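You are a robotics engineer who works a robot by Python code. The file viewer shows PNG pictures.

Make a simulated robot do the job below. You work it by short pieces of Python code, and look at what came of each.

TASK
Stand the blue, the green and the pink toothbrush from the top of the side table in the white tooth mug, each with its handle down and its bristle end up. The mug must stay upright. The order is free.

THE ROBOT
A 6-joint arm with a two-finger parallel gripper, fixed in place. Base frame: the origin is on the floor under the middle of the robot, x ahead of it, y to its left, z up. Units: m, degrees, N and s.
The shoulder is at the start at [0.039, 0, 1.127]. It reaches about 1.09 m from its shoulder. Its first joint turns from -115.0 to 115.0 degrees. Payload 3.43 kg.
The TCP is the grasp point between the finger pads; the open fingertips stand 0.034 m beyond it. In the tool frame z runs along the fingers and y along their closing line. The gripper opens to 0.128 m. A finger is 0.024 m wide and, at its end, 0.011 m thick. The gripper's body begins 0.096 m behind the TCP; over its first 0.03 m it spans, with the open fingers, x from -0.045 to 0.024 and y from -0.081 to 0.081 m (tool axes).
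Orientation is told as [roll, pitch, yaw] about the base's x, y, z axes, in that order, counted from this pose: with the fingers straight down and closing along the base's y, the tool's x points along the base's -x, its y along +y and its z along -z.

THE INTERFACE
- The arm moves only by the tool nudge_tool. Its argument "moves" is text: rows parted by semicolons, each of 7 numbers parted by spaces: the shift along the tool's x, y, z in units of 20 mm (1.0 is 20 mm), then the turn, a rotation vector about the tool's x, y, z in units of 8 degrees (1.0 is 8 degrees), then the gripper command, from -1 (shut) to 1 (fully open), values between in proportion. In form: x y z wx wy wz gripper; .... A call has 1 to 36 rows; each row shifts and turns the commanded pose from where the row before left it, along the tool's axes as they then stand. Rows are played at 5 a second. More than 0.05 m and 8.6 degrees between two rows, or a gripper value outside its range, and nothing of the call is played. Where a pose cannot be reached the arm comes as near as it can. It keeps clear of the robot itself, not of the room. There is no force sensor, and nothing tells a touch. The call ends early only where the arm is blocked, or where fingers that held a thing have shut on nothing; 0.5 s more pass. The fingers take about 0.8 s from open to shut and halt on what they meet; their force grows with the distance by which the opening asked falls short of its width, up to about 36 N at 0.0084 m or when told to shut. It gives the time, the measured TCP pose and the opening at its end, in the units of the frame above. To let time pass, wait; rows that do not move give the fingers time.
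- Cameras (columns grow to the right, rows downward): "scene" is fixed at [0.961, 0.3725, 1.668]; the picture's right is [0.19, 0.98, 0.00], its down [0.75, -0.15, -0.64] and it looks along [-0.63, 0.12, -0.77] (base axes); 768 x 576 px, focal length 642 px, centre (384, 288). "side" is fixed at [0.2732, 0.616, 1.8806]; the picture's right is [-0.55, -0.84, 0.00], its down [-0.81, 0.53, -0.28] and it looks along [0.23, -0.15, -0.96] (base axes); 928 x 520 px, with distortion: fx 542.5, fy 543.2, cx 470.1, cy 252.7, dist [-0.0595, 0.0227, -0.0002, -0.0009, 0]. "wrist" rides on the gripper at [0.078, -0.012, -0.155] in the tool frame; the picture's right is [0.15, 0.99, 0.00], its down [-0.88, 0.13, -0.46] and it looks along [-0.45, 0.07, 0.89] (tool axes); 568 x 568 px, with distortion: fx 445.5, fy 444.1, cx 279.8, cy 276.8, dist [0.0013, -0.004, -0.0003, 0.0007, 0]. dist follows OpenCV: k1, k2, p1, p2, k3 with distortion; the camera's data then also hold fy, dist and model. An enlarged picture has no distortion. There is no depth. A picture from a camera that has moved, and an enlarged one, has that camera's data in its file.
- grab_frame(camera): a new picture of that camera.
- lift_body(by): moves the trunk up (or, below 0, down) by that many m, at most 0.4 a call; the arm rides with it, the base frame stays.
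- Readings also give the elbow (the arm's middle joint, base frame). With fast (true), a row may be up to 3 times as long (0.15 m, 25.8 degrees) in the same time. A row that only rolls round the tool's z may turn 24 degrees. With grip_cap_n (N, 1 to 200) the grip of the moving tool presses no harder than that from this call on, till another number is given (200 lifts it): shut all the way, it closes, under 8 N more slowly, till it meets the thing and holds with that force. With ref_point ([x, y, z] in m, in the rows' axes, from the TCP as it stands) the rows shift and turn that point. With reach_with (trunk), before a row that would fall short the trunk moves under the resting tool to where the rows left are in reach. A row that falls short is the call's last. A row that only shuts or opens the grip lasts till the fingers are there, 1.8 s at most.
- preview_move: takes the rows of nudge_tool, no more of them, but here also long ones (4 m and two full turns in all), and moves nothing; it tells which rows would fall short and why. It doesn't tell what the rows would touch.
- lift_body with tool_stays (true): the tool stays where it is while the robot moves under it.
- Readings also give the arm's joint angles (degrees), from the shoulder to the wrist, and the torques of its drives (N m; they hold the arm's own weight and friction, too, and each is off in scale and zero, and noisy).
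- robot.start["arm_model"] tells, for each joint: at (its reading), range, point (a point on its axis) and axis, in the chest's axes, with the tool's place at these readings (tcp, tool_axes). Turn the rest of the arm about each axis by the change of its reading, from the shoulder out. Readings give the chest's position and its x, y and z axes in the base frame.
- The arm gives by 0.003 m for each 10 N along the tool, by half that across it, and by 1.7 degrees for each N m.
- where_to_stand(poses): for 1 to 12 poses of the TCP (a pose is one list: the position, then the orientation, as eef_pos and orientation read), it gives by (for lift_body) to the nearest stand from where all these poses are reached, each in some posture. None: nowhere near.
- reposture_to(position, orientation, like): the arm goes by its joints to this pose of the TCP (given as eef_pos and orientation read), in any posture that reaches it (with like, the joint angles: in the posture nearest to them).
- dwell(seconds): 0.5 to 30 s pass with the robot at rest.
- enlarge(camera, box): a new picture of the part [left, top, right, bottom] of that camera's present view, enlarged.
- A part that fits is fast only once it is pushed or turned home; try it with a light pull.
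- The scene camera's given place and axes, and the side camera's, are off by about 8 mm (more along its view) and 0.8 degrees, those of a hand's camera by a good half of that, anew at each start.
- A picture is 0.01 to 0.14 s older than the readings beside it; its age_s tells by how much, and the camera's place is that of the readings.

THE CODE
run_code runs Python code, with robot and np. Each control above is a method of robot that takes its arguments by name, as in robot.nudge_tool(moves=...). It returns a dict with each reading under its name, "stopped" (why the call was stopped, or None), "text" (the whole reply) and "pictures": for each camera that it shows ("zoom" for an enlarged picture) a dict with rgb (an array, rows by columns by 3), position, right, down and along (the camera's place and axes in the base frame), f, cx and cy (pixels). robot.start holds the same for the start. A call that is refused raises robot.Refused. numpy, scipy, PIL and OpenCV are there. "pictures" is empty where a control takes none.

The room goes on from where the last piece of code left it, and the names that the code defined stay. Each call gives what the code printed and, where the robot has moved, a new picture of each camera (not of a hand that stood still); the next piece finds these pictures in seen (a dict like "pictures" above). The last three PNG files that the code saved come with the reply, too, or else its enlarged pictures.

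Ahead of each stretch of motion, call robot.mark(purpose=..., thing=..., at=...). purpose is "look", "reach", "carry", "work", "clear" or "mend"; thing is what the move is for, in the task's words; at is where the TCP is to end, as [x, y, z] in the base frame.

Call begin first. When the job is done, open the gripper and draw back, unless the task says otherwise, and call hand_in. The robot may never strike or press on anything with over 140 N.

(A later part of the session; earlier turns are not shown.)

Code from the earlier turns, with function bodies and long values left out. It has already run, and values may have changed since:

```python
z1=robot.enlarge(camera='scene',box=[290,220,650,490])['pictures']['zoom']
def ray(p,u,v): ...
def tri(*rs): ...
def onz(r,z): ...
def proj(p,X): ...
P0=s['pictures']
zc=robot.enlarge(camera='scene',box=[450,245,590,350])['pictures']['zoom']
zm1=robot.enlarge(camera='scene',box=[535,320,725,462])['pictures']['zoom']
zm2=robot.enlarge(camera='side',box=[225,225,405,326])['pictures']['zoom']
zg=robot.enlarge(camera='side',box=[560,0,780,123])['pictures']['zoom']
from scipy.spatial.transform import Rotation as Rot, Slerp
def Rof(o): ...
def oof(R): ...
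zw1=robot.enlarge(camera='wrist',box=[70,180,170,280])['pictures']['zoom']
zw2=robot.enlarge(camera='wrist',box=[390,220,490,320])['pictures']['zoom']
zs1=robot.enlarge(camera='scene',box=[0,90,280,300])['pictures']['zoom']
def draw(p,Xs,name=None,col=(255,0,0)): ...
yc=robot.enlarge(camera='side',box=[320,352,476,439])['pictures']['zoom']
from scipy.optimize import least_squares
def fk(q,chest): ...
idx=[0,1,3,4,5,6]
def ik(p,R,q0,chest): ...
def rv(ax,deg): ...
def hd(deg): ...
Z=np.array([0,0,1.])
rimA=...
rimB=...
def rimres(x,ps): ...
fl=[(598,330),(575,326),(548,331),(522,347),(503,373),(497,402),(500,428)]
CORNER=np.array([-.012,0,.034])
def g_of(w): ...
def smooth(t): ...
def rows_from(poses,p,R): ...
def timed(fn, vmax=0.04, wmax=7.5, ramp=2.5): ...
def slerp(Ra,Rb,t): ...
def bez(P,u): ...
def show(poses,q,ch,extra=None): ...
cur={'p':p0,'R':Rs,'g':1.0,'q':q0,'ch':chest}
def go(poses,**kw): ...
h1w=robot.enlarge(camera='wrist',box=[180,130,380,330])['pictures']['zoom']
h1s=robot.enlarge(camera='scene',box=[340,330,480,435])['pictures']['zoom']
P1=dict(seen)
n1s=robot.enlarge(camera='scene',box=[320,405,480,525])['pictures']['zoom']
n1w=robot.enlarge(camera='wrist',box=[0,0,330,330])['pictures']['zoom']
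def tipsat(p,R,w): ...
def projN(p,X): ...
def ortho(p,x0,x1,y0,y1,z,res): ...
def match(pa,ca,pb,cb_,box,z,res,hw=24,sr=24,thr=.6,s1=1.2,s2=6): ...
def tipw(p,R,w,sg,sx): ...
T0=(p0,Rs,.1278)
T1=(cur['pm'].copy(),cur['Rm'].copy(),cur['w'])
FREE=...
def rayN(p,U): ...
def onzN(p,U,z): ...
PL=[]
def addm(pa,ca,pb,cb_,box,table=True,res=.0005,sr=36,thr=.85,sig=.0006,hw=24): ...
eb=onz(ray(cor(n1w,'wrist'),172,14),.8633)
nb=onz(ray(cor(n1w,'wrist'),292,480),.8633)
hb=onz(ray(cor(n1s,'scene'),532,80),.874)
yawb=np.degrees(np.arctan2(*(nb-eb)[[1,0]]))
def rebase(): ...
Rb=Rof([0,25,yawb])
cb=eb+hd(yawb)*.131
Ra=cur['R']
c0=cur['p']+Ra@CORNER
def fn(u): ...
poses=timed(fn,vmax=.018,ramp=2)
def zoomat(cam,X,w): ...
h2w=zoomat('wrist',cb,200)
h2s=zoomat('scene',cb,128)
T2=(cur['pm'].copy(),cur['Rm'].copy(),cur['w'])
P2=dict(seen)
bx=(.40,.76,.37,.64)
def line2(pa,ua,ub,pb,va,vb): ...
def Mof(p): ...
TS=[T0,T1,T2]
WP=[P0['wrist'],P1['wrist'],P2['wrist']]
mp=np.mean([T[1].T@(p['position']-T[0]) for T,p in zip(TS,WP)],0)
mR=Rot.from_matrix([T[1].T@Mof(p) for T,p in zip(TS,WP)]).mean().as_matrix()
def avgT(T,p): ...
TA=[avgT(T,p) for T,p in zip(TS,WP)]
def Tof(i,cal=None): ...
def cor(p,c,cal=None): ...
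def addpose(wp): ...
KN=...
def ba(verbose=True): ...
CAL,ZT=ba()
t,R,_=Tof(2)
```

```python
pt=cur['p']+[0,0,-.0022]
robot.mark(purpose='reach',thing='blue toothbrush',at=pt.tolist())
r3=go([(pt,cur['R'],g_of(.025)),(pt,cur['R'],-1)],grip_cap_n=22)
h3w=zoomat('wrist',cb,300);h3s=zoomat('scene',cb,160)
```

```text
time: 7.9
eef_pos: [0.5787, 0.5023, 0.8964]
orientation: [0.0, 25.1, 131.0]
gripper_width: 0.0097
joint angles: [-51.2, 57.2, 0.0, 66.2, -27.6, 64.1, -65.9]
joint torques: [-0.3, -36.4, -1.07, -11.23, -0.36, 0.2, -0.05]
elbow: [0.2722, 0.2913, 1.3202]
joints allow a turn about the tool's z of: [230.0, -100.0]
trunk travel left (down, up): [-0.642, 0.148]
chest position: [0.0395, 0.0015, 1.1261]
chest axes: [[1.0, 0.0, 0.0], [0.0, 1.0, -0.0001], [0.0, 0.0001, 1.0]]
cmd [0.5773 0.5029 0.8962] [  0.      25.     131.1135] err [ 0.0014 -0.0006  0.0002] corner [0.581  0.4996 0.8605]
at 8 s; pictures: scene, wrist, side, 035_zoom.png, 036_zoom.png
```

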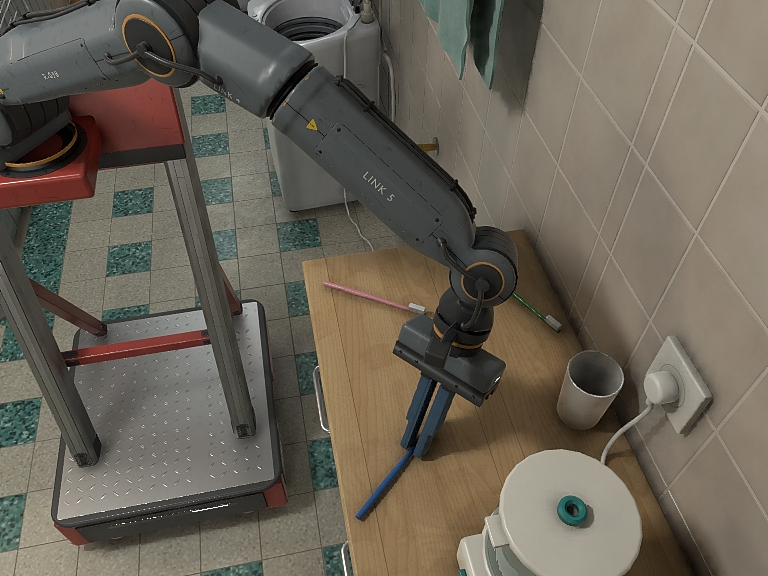

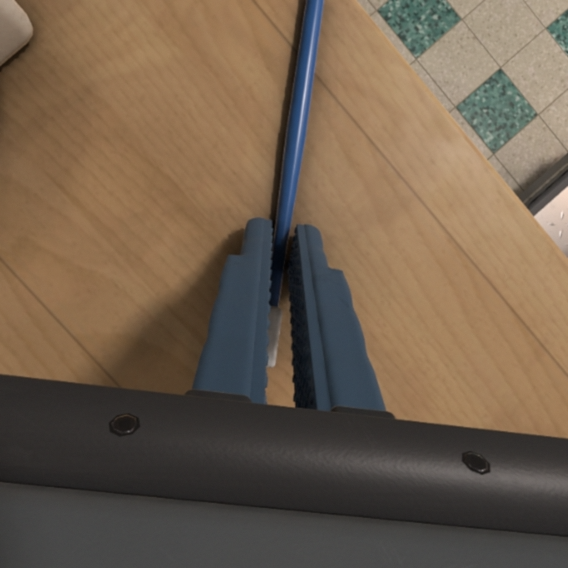

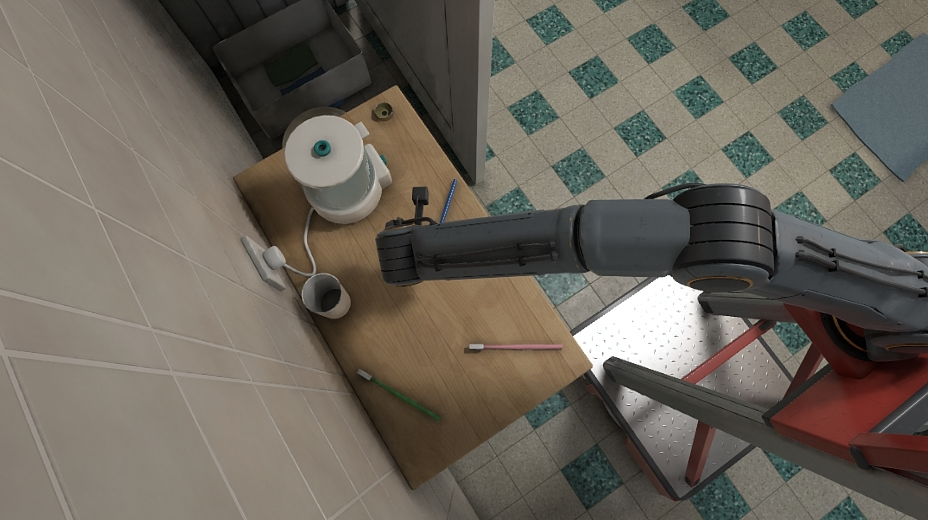

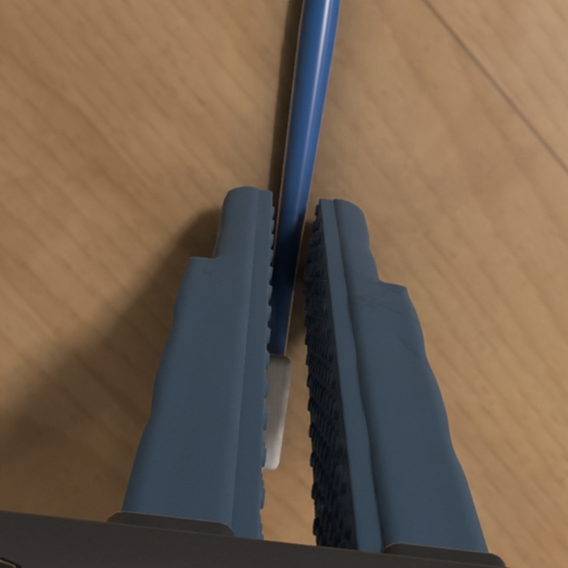

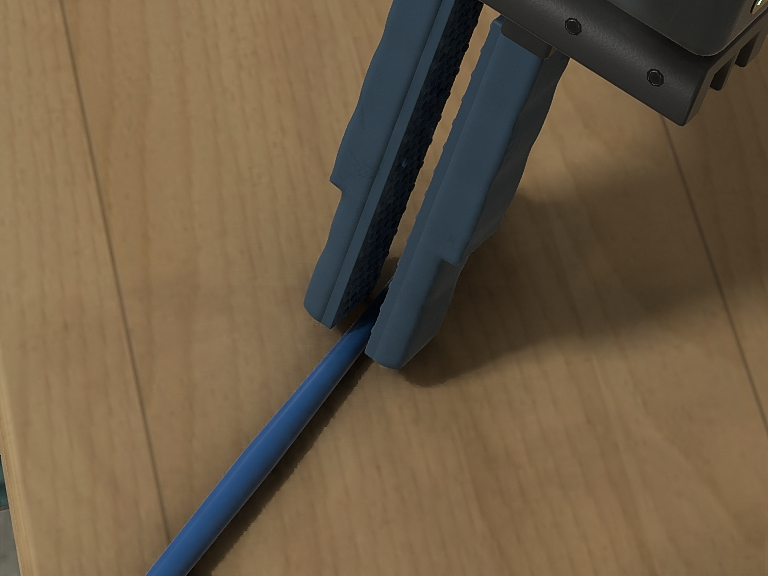

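```python
r=least_squares(rimres,[.575,.727,.958,.037],args=([(cor(zm1,'scene'),rimA),(cor(zm2,'side'),rimB)],));mug=r.x;print('rim',mug,np.abs(r.fun).max())
r=least_squares(lambda x:rimres(np.r_[mug[:2],x],[(cor(zm2,'side'),fl)]),[.86,.03]);print('floor',r.x)
for a,b in(((570,63),(201,287)),((721,308),(81,70)),((500,275),(262,166))): print(tri(ray(cor(zm1,'scene'),*a),ray(cor(zm2,'side'),*b)))
print('table back edge',[onz(ray(cor(yc,'side'),*u),ZT) for u in((72,0),(372,516))])
pg,Rg=cur['p'].copy(),cur['R'].copy()
foot_t=Rg.T@(np.r_[.6660,.4016,.8645]-pg);b_t=Rg.T@hd(yawb);print(foot_t,b_t)
def placeR(a,psi,ld,lean): return rv(np.cross(Z,hd(ld)),lean)@Rof([0,-(90-a),psi])
MC=np.r_[mug[:2],0]
Rh=placeR(25,22,-12,14);fh=MC+hd(-12)*.002+Z*(mug[2]+.018)
Rf=placeR(25,22,-12,18);ff=MC-hd(-12)*.017+Z*.868
f0=pg+Rg@foot_t
G_t=CORNER
c0=pg+Rg@G_t;c1=fh-Rh@foot_t+Rh@G_t
def fn(u):
    R=slerp(Rg,Rh,smooth((u-.03)/.92));c=bez([c0,c0+[0,0,.16],c1+[0,-.10,.09],c1+[0.004,0,.06],c1],u)
    return c-R@G_t,R,-1
poses=timed(fn,wmax=8);show(poses+[(ff-Rf@foot_t,Rf,-1)],cur['q'],cur['ch'],lambda p,R:(p+R@foot_t).round(3))
print(robot.preview_move(moves=rows_from(poses,cur['p'],cur['R']))['text'])
```

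```text
rim [0.5772 0.7318 0.9591 0.0355] 0.0009769251509664512
floor [0.8616 0.0279]
(array([0.6077, 0.7865, 1.0683]), [0.0004394469935135714, 0.0004394469935136149])
(array([0.6891, 0.7861, 1.0693]), [0.0003862670940467808, 0.0003862670940468067])
(array([0.6484, 0.7593, 1.0288]), [0.00025806093113911927, 0.0002580609311393708])
table back edge [array([0.5015, 0.7834, 0.8597]), array([0.3147, 0.7818, 0.8597])]
[ 0.1086 -0.0002  0.0856] [-0.9063 -0.     -0.4226]
[0.58  0.5   0.868] [  0.  25. 131.] -1.00 [-51.  56.  67. -27.  64. -66.]  [0.666 0.402 0.872]
[0.58  0.502 0.891] [ -0.  25. 131.] -1.00 [-51.  55.  66. -27.  66. -67.]  [0.666 0.403 0.895]
[0.582 0.508 0.928] [ -1.  24. 129.] -1.00 [-51.  52.  65. -25.  69. -67.]  [0.665 0.407 0.93 ]
[0.584 0.518 0.965] [ -4.  21. 124.] -1.00 [-51.  50.  63. -23.  70. -65.]  [0.66  0.412 0.961]
[0.587 0.532 0.999] [ -8.  17. 117.] -1.00 [-50.  48.  61. -20.  71. -62.]  [0.653 0.419 0.986]
[0.59  0.545 1.026] [-11.  13. 111.] -1.00 [-50.  47.  60. -17.  71. -57.]  [0.646 0.428 1.003]
[0.593 0.558 1.047] [-13.   8. 105.] -1.00 [-49.  45.  59. -15.  69. -52.]  [0.637 0.439 1.015]
[0.595 0.57  1.066] [-15.   3.  99.] -1.00 [-49.  44.  60. -13.  67. -47.]  [0.629 0.451 1.023]
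[0.598 0.583 1.081] [-17.  -2.  94.] -1.00 [-49.  43.  60. -12.  65. -41.]  [0.621 0.465 1.028]
[0.6   0.595 1.095] [-17.  -7.  89.] -1.00 [-49.  41.  61. -10.  61. -34.]  [0.613 0.481 1.032]
[0.602 0.607 1.107] [-18. -12.  83.] -1.00 [-50.  40.  63. -10.  58. -28.]  [0.605 0.498 1.033]
[0.604 0.619 1.117] [-18. -17.  78.] -1.00 [-50.  39.  64. -10.  54. -21.]  [0.598 0.517 1.034]
[0.606 0.631 1.125] [-17. -23.  72.] -1.00 [-50.  38.  66. -11.  50. -13.]  [0.592 0.538 1.033]
[0.608 0.643 1.132] [-16. -28.  66.] -1.00 [-51.  37.  68. -12.  45.  -4.]  [0.587 0.561 1.032]
[0.61  0.655 1.138] [-14. -33.  60.] -1.00 [-52.  37.  69. -15.  41.   5.]  [0.583 0.584 1.03 ]
[0.611 0.667 1.142] [-11. -38.  53.] -1.00 [-53.  36.  71. -20.  37.  17.]  [0.58  0.609 1.028]
[0.612 0.679 1.144] [ -8. -42.  45.] -1.00 [-54.  37.  72. -26.  34.  29.]  [0.578 0.635 1.025]
[0.614 0.691 1.143] [ -3. -46.  36.] -1.00 [-56.  38.  72. -34.  32.  44.]  [0.577 0.661 1.021]
[0.615 0.704 1.14 ] [  3. -49.  26.] -1.00 [-57.  39.  72. -43.  30.  60.]  [0.578 0.688 1.015]
[0.615 0.718 1.13 ] [ 10. -52.  15.] -1.00 [-59.  41.  71. -54.  31.  77.]  [0.58  0.717 1.003]
[0.614 0.726 1.111] [ 13. -53.  11.] -1.00 [-60.  43.  71. -59.  31.  85.]  [0.58  0.731 0.985]
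[0.614 0.727 1.104] [ 13. -53.  11.] -1.00 [-60.  44.  71. -60.  30.  87.]  [0.579 0.731 0.977]
[0.604 0.729 0.992] [ 15. -49.   9.] -1.00 [-60.  50.  74. -69.  25. 101.]  [0.561 0.735 0.868]
every row is in reach
at 8 s; pictures: scene, wrist, side
```

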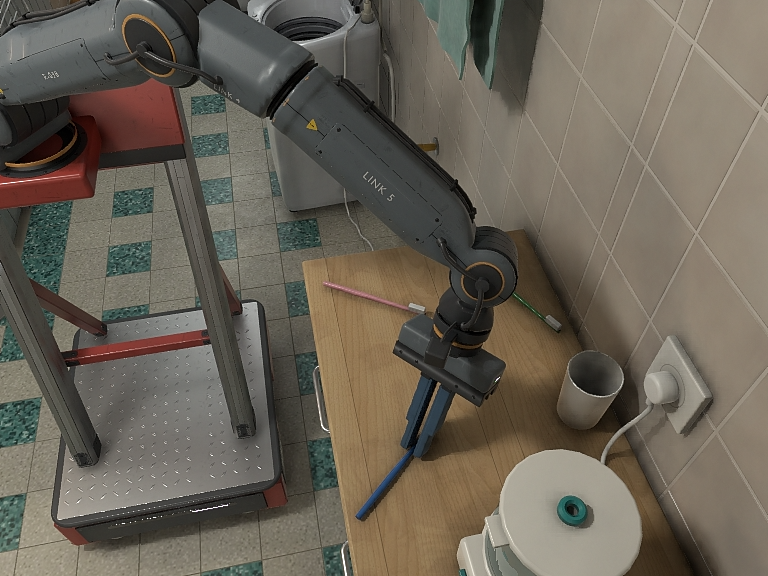

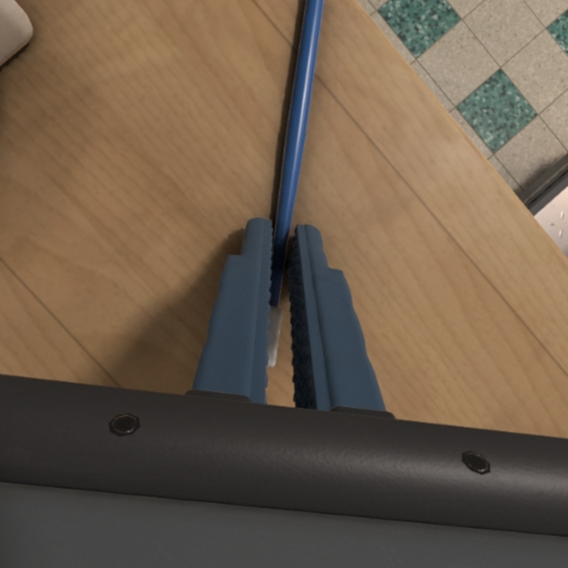

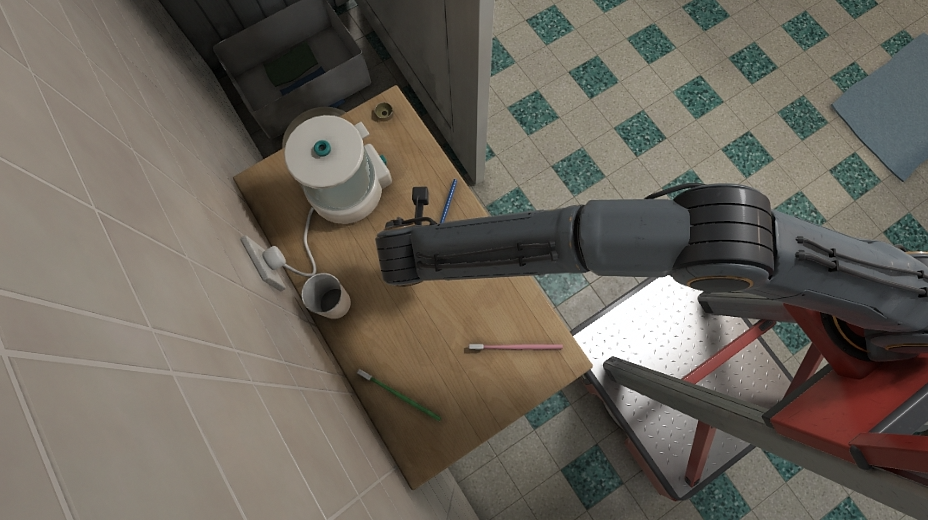

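```python
BODY=np.array([[x,y,z] for x in(-.024,.024) for y in(-.062,.062) for z in(-.096,-.145)]+[[-.045,y,z] for y in(-.03,.03) for z in(-.096,-.145)]+[[.078+a,-.012+b,-.16+c] for a in(-.02,.02) for b in(-.02,.02) for c in(-.025,.02)])
def wallgap(p,R): return .785-(p+BODY@R.T)[:,1].max()
def fn(u):
    R=slerp(Rg,Rh,smooth((u-.02)/.96));c=bez([c0,c0+[0,0,.15],c1+[-.01,-.10,.05],c1+[0.003,0,.045],c1],u)
    return c-R@G_t,R,-1
poses=timed(fn,wmax=8);print(min(wallgap(p,R) for p,R,g in poses));print(np.array([p+R@foot_t for p,R,g in poses[-8:]]))
assert all((p+R@foot_t)[2]>.972 for p,R,g in poses[-10:]) and min(wallgap(p,R) for p,R,g in poses)>.015
robot.mark(purpose='carry',thing='blue toothbrush',at=(ff-Rf@foot_t).tolist())
r4=go(poses)
h4s=zoomat('scene',fh+Z*.03,240);h4d=zoomat('side',fh+Z*.03,240)
```

```text
0.04729039064123208
[[0.5813 0.5791 1.0128]
 [0.578  0.6042 1.0111]
 [0.576  0.6304 1.0089]
 [0.5753 0.6572 1.0063]
 [0.576  0.6846 1.0025]
 [0.5779 0.7125 0.9959]
 [0.5794 0.7297 0.9847]
 [0.5791 0.7314 0.9771]]
time: 12.5
eef_pos: [0.5814, 0.715, 1.1151]
orientation: [13.0, -52.7, 10.9]
gripper_width: 0.0097
joint angles: [-59.9, 44.1, 0.0, 70.4, -59.6, 30.4, 86.4]
joint torques: [-0.34, -35.89, -0.26, -13.18, -0.71, -0.29, -0.04]
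elbow: [0.2046, 0.2774, 1.3991]
joints allow a turn about the tool's z of: [80.0, -260.0]
trunk travel left (down, up): [-0.642, 0.148]
chest position: [0.0394, 0.0015, 1.1261]
chest axes: [[1.0, 0.0, 0.0], [0.0, 1.0, -0.0002], [0.0, 0.0002, 1.0]]
cmd [0.5823 0.7128 1.1141] [ 12.8754 -52.6199  10.909 ] err [-0.0009  0.0022  0.001 ] corner [0.613  0.7289 1.1046]
at 13 s; pictures: scene, wrist, side, 041_zoom.png, 042_zoom.png
```

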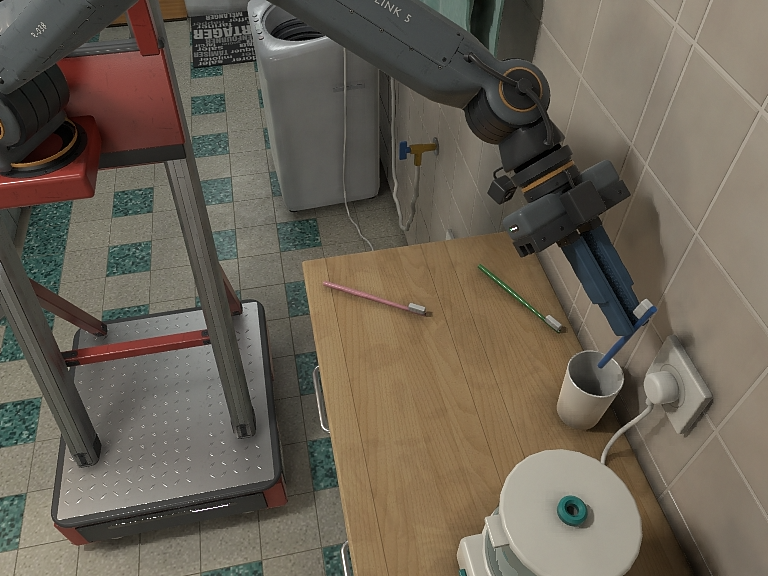

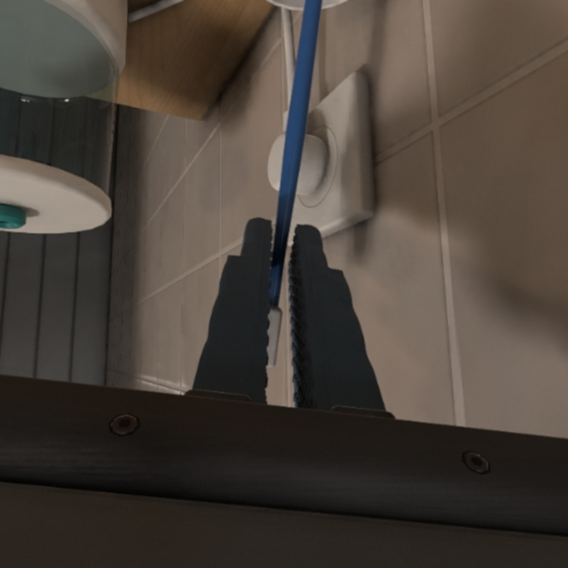

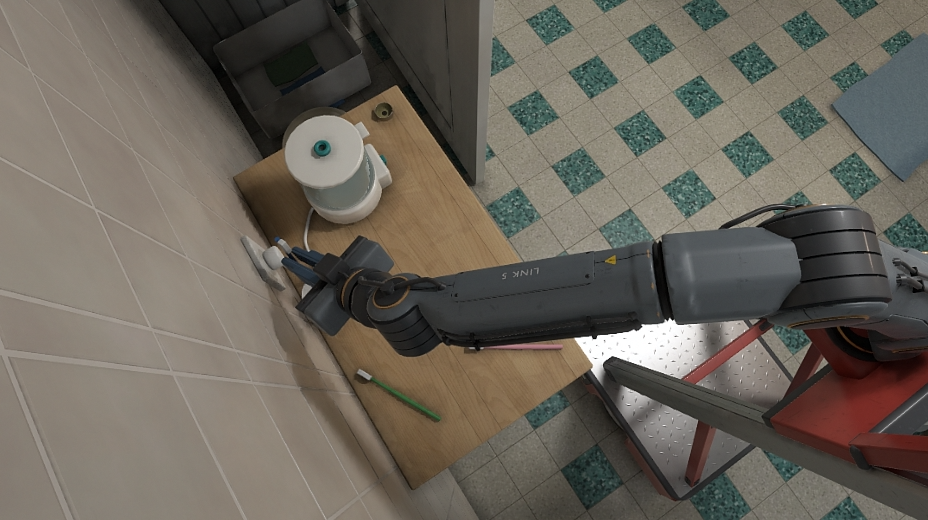

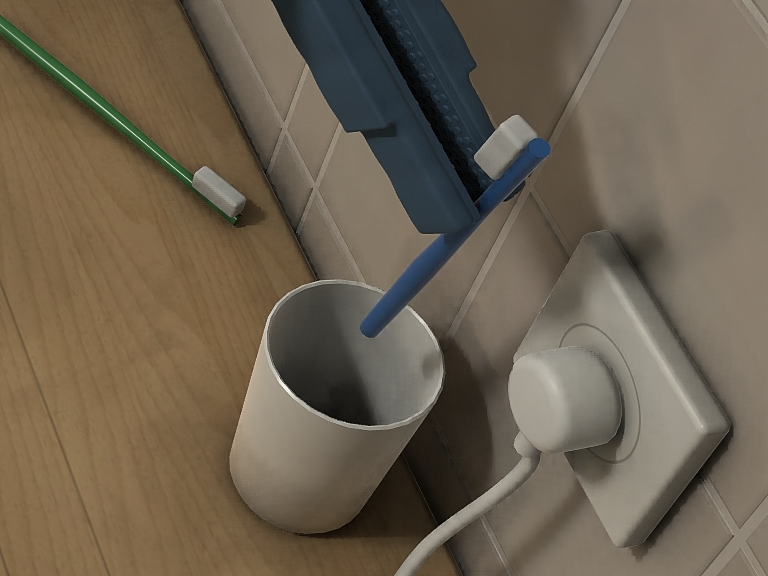

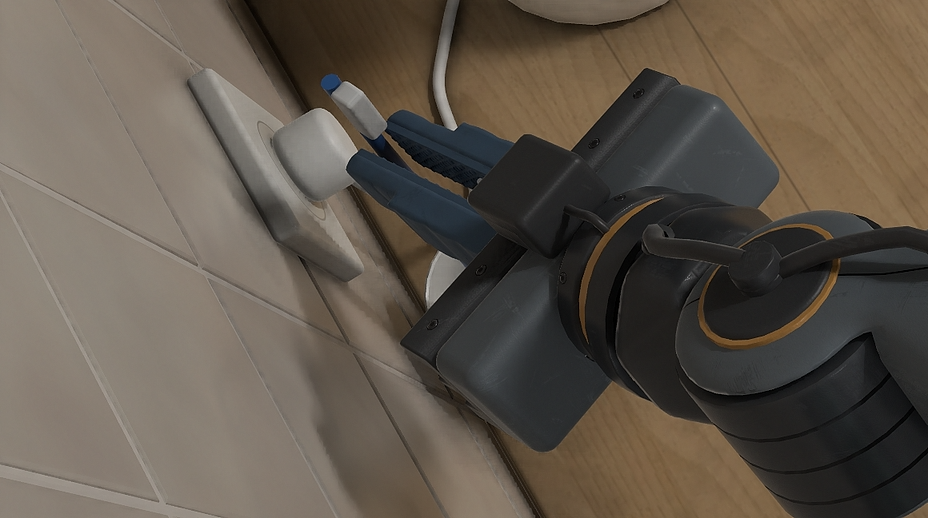

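```python
P4=dict(seen);i4=addpose(P4['wrist']);t,R,w=Tof(i4)
print('foot',t+R@foot_t,projN(cor(h4s,'scene'),t+R@foot_t),'top',projN(cor(h4s,'scene'),t+R@(foot_t+.177*b_t)),projN(cor(h4d,'side'),t+R@(foot_t+.177*b_t)))
print(tri(ray(cor(h4s,'scene'),540,147),ray(cor(h4d,'side'),330,82)),t+R@(foot_t+.177*b_t))
print('rim resid',rimres(mug,[(cor(h4s,'scene'),[(266,335),(330,280),(444,370),(372,429)])]))
def intool(p,c,u,axis,val):
    o,d=ray(cor(p,c),*u);o=R.T@(o-t);d=R.T@d;return o+d*(val-o[axis])/d[axis]
for u in((400,343),(644,68)): print('rail corner',intool(h4d,'side',u,2,-.096),intool(h4d,'side',u,0,-.024))
for u in((545,452),(780,178),(436,365),(715,92)): print('housing',intool(h4d,'side',u,0,-.02))
im=draw(cor(h4d,'side'),t+BODY@R.T,'a.png')
h4b=zoomat('scene',t+R@[0,0,-.16],260);draw(cor(h4b,'scene'),t+BODY@R.T,'b.png');
```

```text
foot [0.5788 0.7347 0.9775] [373.6794 329.0714] top [543.4285 144.2453] [326.0124  79.345 ]
(array([0.62  , 0.7253, 1.1472]), [0.00016373364226334982, 0.00016373364226339782]) [0.6207 0.7257 1.1493]
rim resid [-0.0008 -0.0001  0.     -0.0002]
rail corner [-0.0198  0.0627 -0.096 ] [-0.024   0.0634 -0.1024]
rail corner [-0.0208 -0.0644 -0.096 ] [-0.024  -0.0628 -0.1009]
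housing [-0.02    0.0678 -0.1955]
housing [-0.02   -0.0445 -0.1967]
housing [-0.02    0.0627 -0.121 ]
housing [-0.02   -0.0654 -0.1378]
at 13 s; pictures: a.png, b.png
```

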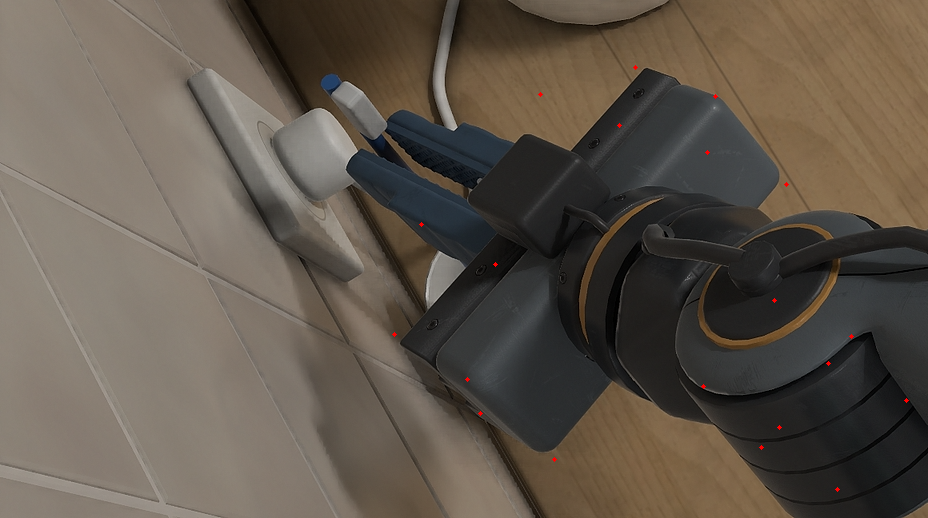

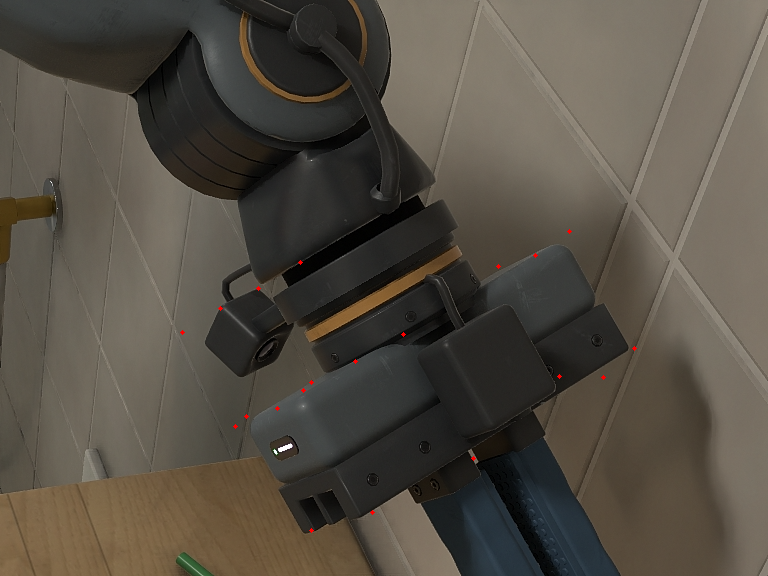

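```python
def fingerpts(w):
    return np.array([[x,sg*(w/2+d),z] for sg in(-1,1) for x in(-.012,0,.012) for z in np.arange(.034,-.097,-.004) for d in((0,.005,.011) if z>.012 else (0,.008,.016))])
def rimgap(p,R,w):
    X=p+fingerpts(w)@R.T;rr=np.linalg.norm(X[:,:2]-mug[:2],axis=1)
    return np.hypot(np.maximum(0,np.abs(rr-.0345)-.0015),np.maximum(0,X[:,2]-mug[2])).min()
cur['p'],cur['R']=t.copy(),R.copy()
fa=t+R@foot_t;Ra=R.copy()
def fn(u):
    R=slerp(Ra,Rf,u);f=fa+(ff-fa)*u;return f-R@foot_t,R,-1
poses=timed(fn,vmax=.022);print([round(rimgap(p,R,.026),4) for p,R,g in poses])
assert min(rimgap(p,R,.026) for p,R,g in poses)>.004
r5=go(poses)
h5s=zoomat('scene',mug[:3],200)
assert r5['stopped'] is None and np.linalg.norm(cur['pm']-cur['p'])<.004
robot.mark(purpose='clear',thing='blue toothbrush',at=cur['p'].tolist())
r6=go([(cur['p'],cur['R'],g_of(.028))])
h6s=zoomat('scene',mug[:3],200);h6d=zoomat('side',mug[:3],200)
```

```text
[np.float64(0.1186), np.float64(0.1065), np.float64(0.0865), np.float64(0.0664), np.float64(0.0464), np.float64(0.0263), np.float64(0.0143), np.float64(0.0103)]
time: 14.6
eef_pos: [0.5742, 0.7118, 1.0055]
orientation: [15.0, -49.1, 9.3]
gripper_width: 0.0097
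joint angles: [-59.5, 49.9, 0.0, 74.3, -69.5, 25.0, 100.8]
joint torques: [-1.04, -35.74, -0.78, -13.07, -0.45, -0.16, -0.09]
elbow: [0.2167, 0.302, 1.3685]
joints allow a turn about the tool's z of: [70.0, -270.0]
trunk travel left (down, up): [-0.642, 0.148]
chest position: [0.0395, 0.0015, 1.1261]
chest axes: [[1.0, 0.0, 0.0], [0.0, 1.0, -0.0002], [0.0, 0.0002, 1.0]]
cmd [0.573  0.7147 1.0042] [ 15.2432 -48.9102   9.0739] err [ 0.0012 -0.0029  0.0013] corner [0.605  0.7258 0.9931]
time: 15.3
eef_pos: [0.5742, 0.712, 1.0053]
orientation: [14.9, -49.1, 9.3]
gripper_width: 0.028
joint angles: [-59.5, 49.9, 0.0, 74.3, -69.4, 25.1, 100.8]
joint torques: [-0.31, -36.18, 0.08, -12.48, -0.46, -0.11, -0.07]
elbow: [0.2167, 0.302, 1.3685]
joints allow a turn about the tool's z of: [70.0, -270.0]
trunk travel left (down, up): [-0.642, 0.148]
chest position: [0.0395, 0.0015, 1.1261]
chest axes: [[1.0, 0.0, 0.0], [0.0, 1.0, -0.0002], [0.0, 0.0002, 1.0]]
cmd [0.573  0.7147 1.0042] [ 15.2432 -48.9102   9.0739] err [ 0.0012 -0.0027  0.0011] corner [0.605  0.7259 0.9929]
at 15 s; pictures: scene, wrist, side, 046_zoom.png, 048_zoom.png, 049_zoom.png
```

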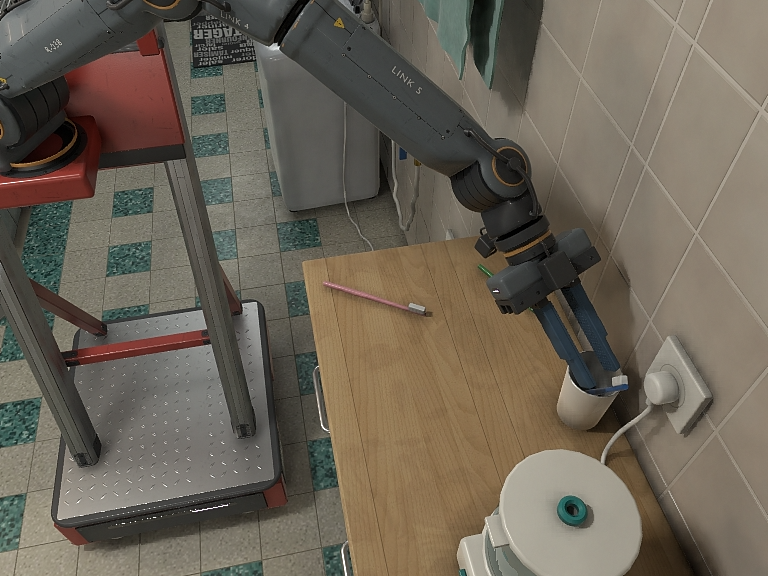

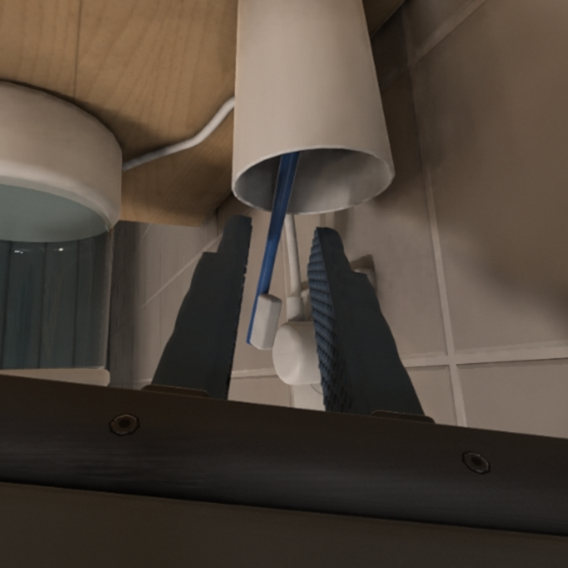

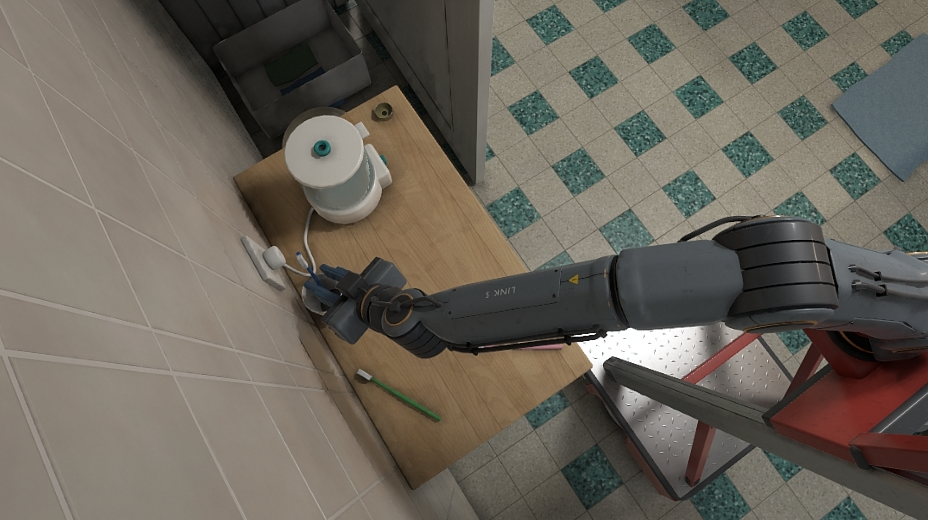

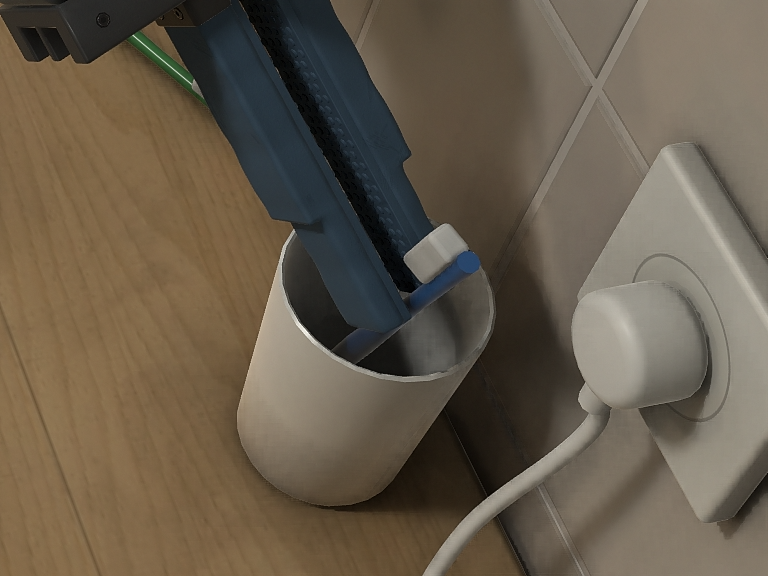

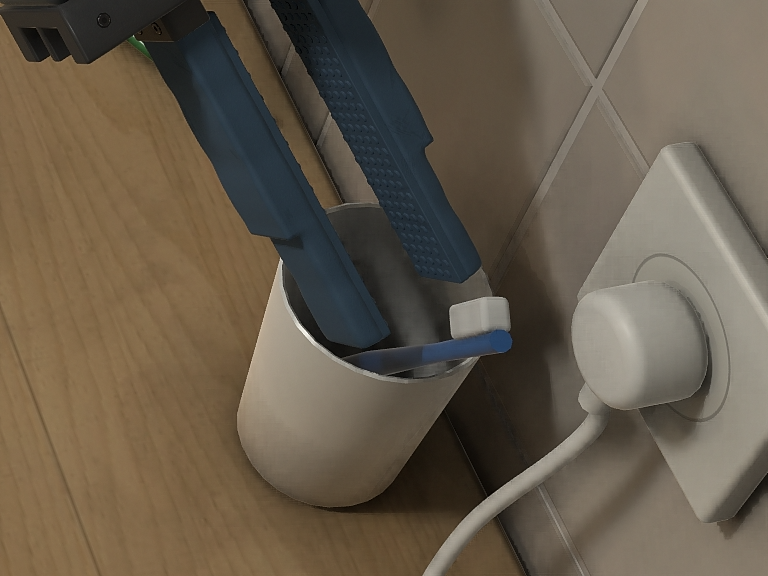

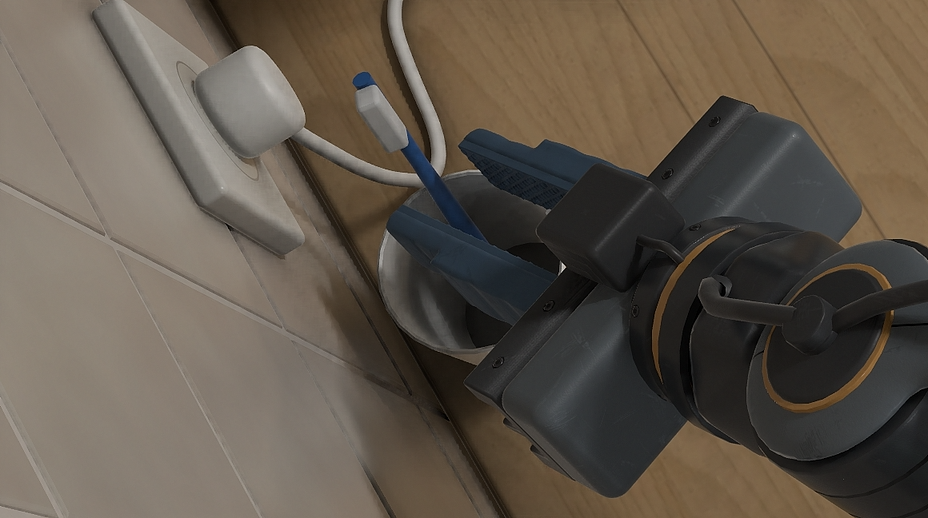

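```python
P6=dict(seen);i6=addpose(P6['wrist'])
btop=tri(ray(cor(h6s,'scene'),501,341),ray(cor(h6d,'side'),362,78));print(btop);btop=btop[0]
L=line2(cor(h6s,'scene'),(501,341),(360,364),cor(P6['wrist'],'wrist'),(290,155),(262,292));print(L)
L=line2(cor(h6s,'scene'),(501,341),(360,364),cor(h6d,'side'),(362,78),(472,236));print(L)
bd=(btop-L[1]);bd/=np.linalg.norm(bd);bfoot=btop-.177*bd;print('blue foot',bfoot,bfoot-MC,np.degrees(np.arccos(bd[2])))
gd=zoomat('side',np.array([.365,.716,.865]),156)
eg=tri(ray(cor(zc,'scene'),158,113),ray(cor(yc,'side'),716,398))[0];hg=tri(ray(cor(zc,'scene'),570,416),ray(cor(yc,'side'),267,133))[0]
draw(cor(gd,'side'),[eg,hg],'a.png')
yawg=np.degrees(np.arctan2(*(hg-eg)[[1,0]]));print(eg,hg,yawg)
C2=np.array([.012,0,.034])
def lowest(p,R,w): return (p+fingerpts(w)@R.T)[:,2].min()
def gpose(sc,a,phi,clear=.0005,w=.01):
    R=rv(hd(yawg),phi)@Rof([0,a,yawg]);c=eg+hd(yawg)*sc;c[2]=.862;p=c-R@C2
    p[2]+=.86+clear-lowest(p,R,w);return p,R
for a,phi in((0,9),(-8,5),(-10,5),(-12,4),(-14,3),(-16,3)):
    p,R=gpose(.103,a,phi);q,e=ik(p,R,cur['q'],cur['ch'])
    ft=R.T@(np.r_[eg[:2],.8648]-p)
    print(a,phi,'wall %.4f'%wallgap(p,R),'corner z %.4f'%(p+R@C2)[2],q[idx].round(0),'wrist',(p-R[:,2]*.251).round(3))
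    for psi in(15,25):
        Rp=rv(np.cross(Z,hd(-8)),19)@Rof([0,-90,psi])@Rof([0,0,yawg]).T@R
        for z in(.985,.872):
            pp=MC+[-.014,-.012,z]-Rp@ft;q2,e=ik(pp,Rp,[-60,50,0,80,-110,45,140],cur['ch'])
            print('    ',psi,q2[idx].round(0),'%.4f'%e,'wall %.3f rim %.4f'%(wallgap(pp,Rp),rimgap(pp,Rp,.024)),'low %.3f'%(pp+BODY@Rp.T)[:,2].min(),Rp[:,2])
```

```text
(array([0.637 , 0.7247, 1.0238]), [0.00032136328513099235, 0.00032136328513095804])
[array([0.6364, 0.7258, 1.0225]), array([0.5817, 0.7316, 0.9179])]
[array([0.6377, 0.7244, 1.025 ]), array([0.5834, 0.73  , 0.9211])]
blue foot [0.5552 0.7328 0.8671] [-0.022   0.001   0.8671] 27.679297259835778
[0.2868 0.675  0.8638] [0.4294 0.7502 0.8754] 27.776665292386472
0 9 wall 0.0090 corner z 0.8630 [-62.  61.  56.   9.  59.  30.] wrist [0.409 0.689 1.144]
     15 [ -62.   44.   85. -115.   39.  143.] 0.0000 wall 0.066 rim 0.1193 low 1.043 [ 0.8678  0.4132 -0.2761]
     15 [ -62.   54.   84. -124.   44.  155.] 0.0000 wall 0.066 rim 0.0078 low 0.930 [ 0.8678  0.4132 -0.2761]
     25 [ -59.   41.   91. -138.   34.  162.] 0.0000 wall 0.091 rim 0.1184 low 1.036 [ 0.7889  0.5648 -0.2419]
     25 [ -59.   52.   90. -145.   42.  172.] 0.0000 wall 0.091 rim 0.0073 low 0.923 [ 0.7889  0.5648 -0.2419]
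-8 5 wall 0.0094 corner z 0.8619 [-65.  57.  63.  -1.  51.  38.] wrist [0.365 0.688 1.145]
     15 [ -64.   48.   83. -116.   50.  145.] 0.0000 wall 0.054 rim 0.1195 low 1.019 [ 0.9282  0.339  -0.1531]
     15 [ -64.   58.   81. -122.   55.  155.] 0.0000 wall 0.054 rim 0.0077 low 0.906 [ 0.9282  0.339  -0.1531]
     25 [ -61.   45.   90. -135.   46.  161.] 0.0000 wall 0.078 rim 0.1185 low 1.013 [ 0.8604  0.4947 -0.1225]
     25 [ -61.   56.   87. -140.   53.  169.] 0.0000 wall 0.078 rim 0.0073 low 0.900 [ 0.8604  0.4947 -0.1225]
-10 5 wall 0.0117 corner z 0.8619 [-65.  56.  65.  -3.  48.  39.] wrist [0.356 0.684 1.144]
     15 [ -64.   49.   83. -118.   53.  147.] 0.0000 wall 0.053 rim 0.1195 low 1.013 [ 0.9345  0.3355 -0.1189]
     15 [ -64.   59.   81. -123.   57.  156.] 0.0000 wall 0.053 rim 0.0077 low 0.900 [ 0.9345  0.3355 -0.1189]
     25 [ -61.   46.   90. -136.   49.  162.] 0.0000 wall 0.077 rim 0.1185 low 1.007 [ 0.867   0.4904 -0.0885]
     25 [ -61.   57.   87. -140.   55.  170.] 0.0000 wall 0.077 rim 0.0073 low 0.894 [ 0.867   0.4904 -0.0885]
-12 4 wall 0.0117 corner z 0.8616 [-66.  56.  66.  -6.  46.  42.] wrist [0.345 0.684 1.142]
     15 [ -65.   50.   82. -118.   55.  147.] 0.0000 wall 0.050 rim 0.1195 low 1.007 [ 0.9449  0.3156 -0.0872]
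     15 [ -65.   60.   79. -123.   59.  155.] 0.0000 wall 0.050 rim 0.0077 low 0.894 [ 0.9449  0.3156 -0.0872]
     25 [ -62.   47.   89. -135.   52.  162.] 0.0000 wall 0.074 rim 0.1185 low 1.001 [ 0.8804  0.4707 -0.0577]
     25 [ -62.   58.   86. -139.   58.  169.] 0.0000 wall 0.074 rim 0.0072 low 0.888 [ 0.8804  0.4707 -0.0577]
-14 3 wall 0.0118 corner z 0.8613 [-67.  55.  68.  -9.  45.  45.] wrist [0.334 0.683 1.14 ]
     15 [ -65.   51.   81. -119.   58.  147.] 0.0000 wall 0.047 rim 0.1195 low 1.001 [ 0.9538  0.2955 -0.0552]
     15 [ -65.   62.   78. -122.   62.  155.] 0.0000 wall 0.047 rim 0.0077 low 0.888 [ 0.9538  0.2955 -0.0552]
     25 [ -62.   48.   88. -134.   54.  161.] 0.0000 wall 0.071 rim 0.1185 low 0.996 [ 0.8924  0.4505 -0.0268]
     25 [ -62.   59.   85. -138.   60.  168.] 0.0000 wall 0.071 rim 0.0072 low 0.883 [ 0.8924  0.4505 -0.0268]
-16 3 wall 0.0140 corner z 0.8613 [-67.  54.  70. -12.  42.  47.] wrist [0.325 0.679 1.138]
     15 [ -65.   52.   81. -120.   60.  149.] 0.0000 wall 0.046 rim 0.1195 low 0.995 [ 0.9565  0.2911 -0.0207]
     15 [ -65.   63.   77. -123.   64.  156.] 0.0000 wall 0.046 rim 0.0076 low 0.882 [ 0.9565  0.2911 -0.0207]
     25 [ -62.   49.   88. -135.   57.  162.] 0.0000 wall 0.070 rim 0.1179 low 0.989 [0.8957 0.4447 0.0074]
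     25 [ -62.   60.   84. -138.   63.  169.] 0.0000 wall 0.070 rim 0.0069 low 0.876 [0.8957 0.4447 0.0074]
at 15 s; pictures: a.png
```

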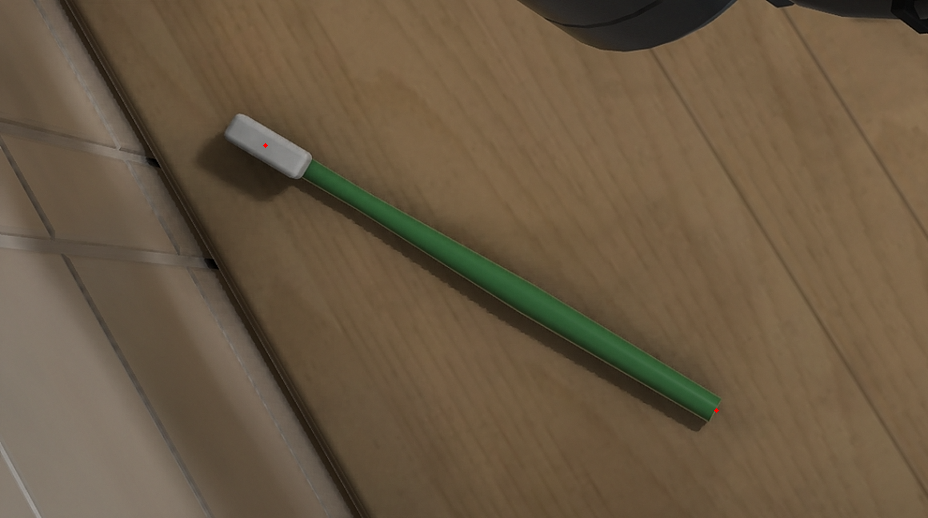

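```python
pG,RG=gpose(.103,-10,5)
t,R,_=Tof(i6);print('avg err',t-cur['p'])
TIP=np.array([0,0,.034])
cur['p']=cur['p']+(t-cur['p'])*.7;cur['R']=slerp(cur['R'],R,.7)
Ra=cur['R'].copy();c0=cur['p']+Ra@TIP;c1=pG+RG@TIP-RG[:,2]*.026
def fn(u):
    R=slerp(Ra,RG,smooth((u-.05)/.9));c=bez([c0,c0-Ra[:,2]*.09,c1-RG[:,2]*.10+[.02,0,0],c1],u)
    return c-R@TIP,R,g_of(.028)
poses=timed(fn,vmax=.035);show(poses,cur['q'],cur['ch'],lambda p,R:'wall %.3f rim %.3f'%(wallgap(p,R),rimgap(p,R,.028)))
assert min(wallgap(p,R) for p,R,g in poses)>.013 and min(rimgap(p,R,.028) for p,R,g in poses)>.008
robot.mark(purpose='reach',thing='green toothbrush',at=pG.tolist())
r7=go(poses)
h7w=zoomat('wrist',c1,300);h7s=zoomat('scene',c1,140);h7d=zoomat('side',c1+Z*.1,260)
```

```text
avg err [ 0.0019 -0.0023  0.0006]
[0.601 0.725 0.996] [ 15. -49.   9.] -0.56 [-60.  49.  76. -70.  25. 101.]  wall 0.050 rim 0.015
[0.585 0.719 1.006] [ 15. -49.   9.] -0.56 [-60.  46.  78. -70.  25. 102.]  wall 0.056 rim 0.025
[0.554 0.712 1.014] [ 13. -45.  12.] -0.56 [-62.  43.  81. -60.  26.  93.]  wall 0.062 rim 0.039
[0.521 0.709 1.013] [ 10. -39.  16.] -0.56 [-63.  41.  81. -43.  29.  77.]  wall 0.061 rim 0.057
[0.492 0.71  1.005] [  8. -32.  19.] -0.56 [-63.  41.  79. -29.  33.  63.]  wall 0.056 rim 0.067
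[0.466 0.711 0.992] [  7. -26.  21.] -0.56 [-63.  43.  76. -19.  38.  53.]  wall 0.049 rim 0.080
[0.44  0.715 0.973] [  6. -19.  24.] -0.56 [-64.  45.  72. -11.  44.  45.]  wall 0.040 rim 0.097
[0.417 0.72  0.947] [  5. -13.  26.] -0.56 [-64.  48.  68.  -5.  49.  41.]  wall 0.029 rim 0.117
[0.401 0.725 0.917] [  5. -10.  27.] -0.56 [-65.  52.  66.  -3.  51.  39.]  wall 0.020 rim 0.131
[0.397 0.729 0.898] [  5. -10.  27.] -0.56 [-65.  53.  66.  -3.  50.  39.]  wall 0.017 rim 0.135
[0.396 0.73  0.892] [  5. -10.  27.] -0.56 [-65.  54.  66.  -3.  49.  39.]  wall 0.016 rim 0.135
time: 17.9
eef_pos: [0.3786, 0.7181, 0.9211]
orientation: [5.2, -10.0, 27.0]
gripper_width: 0.028
joint angles: [-65.4, 53.4, 0.0, 66.9, -2.8, 48.5, 39.5]
joint torques: [-0.11, -36.94, -0.55, -11.36, 0.06, -0.32, -0.15]
elbow: [0.1905, 0.3311, 1.3439]
joints allow a turn about the tool's z of: [130.0, -210.0]
trunk travel left (down, up): [-0.642, 0.148]
chest position: [0.0395, 0.0015, 1.1261]
chest axes: [[1.0, 0.0, 0.0], [0.0, 1.0, -0.0002], [0.0, 0.0002, 1.0]]
cmd [0.3817 0.719  0.9228] [ 5.0767 -9.9616 26.8962] err [-0.0031 -0.0009 -0.0017] corner [0.393  0.7289 0.8898]
at 18 s; pictures: scene, wrist, side, 054_zoom.png, 055_zoom.png, 056_zoom.png
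```

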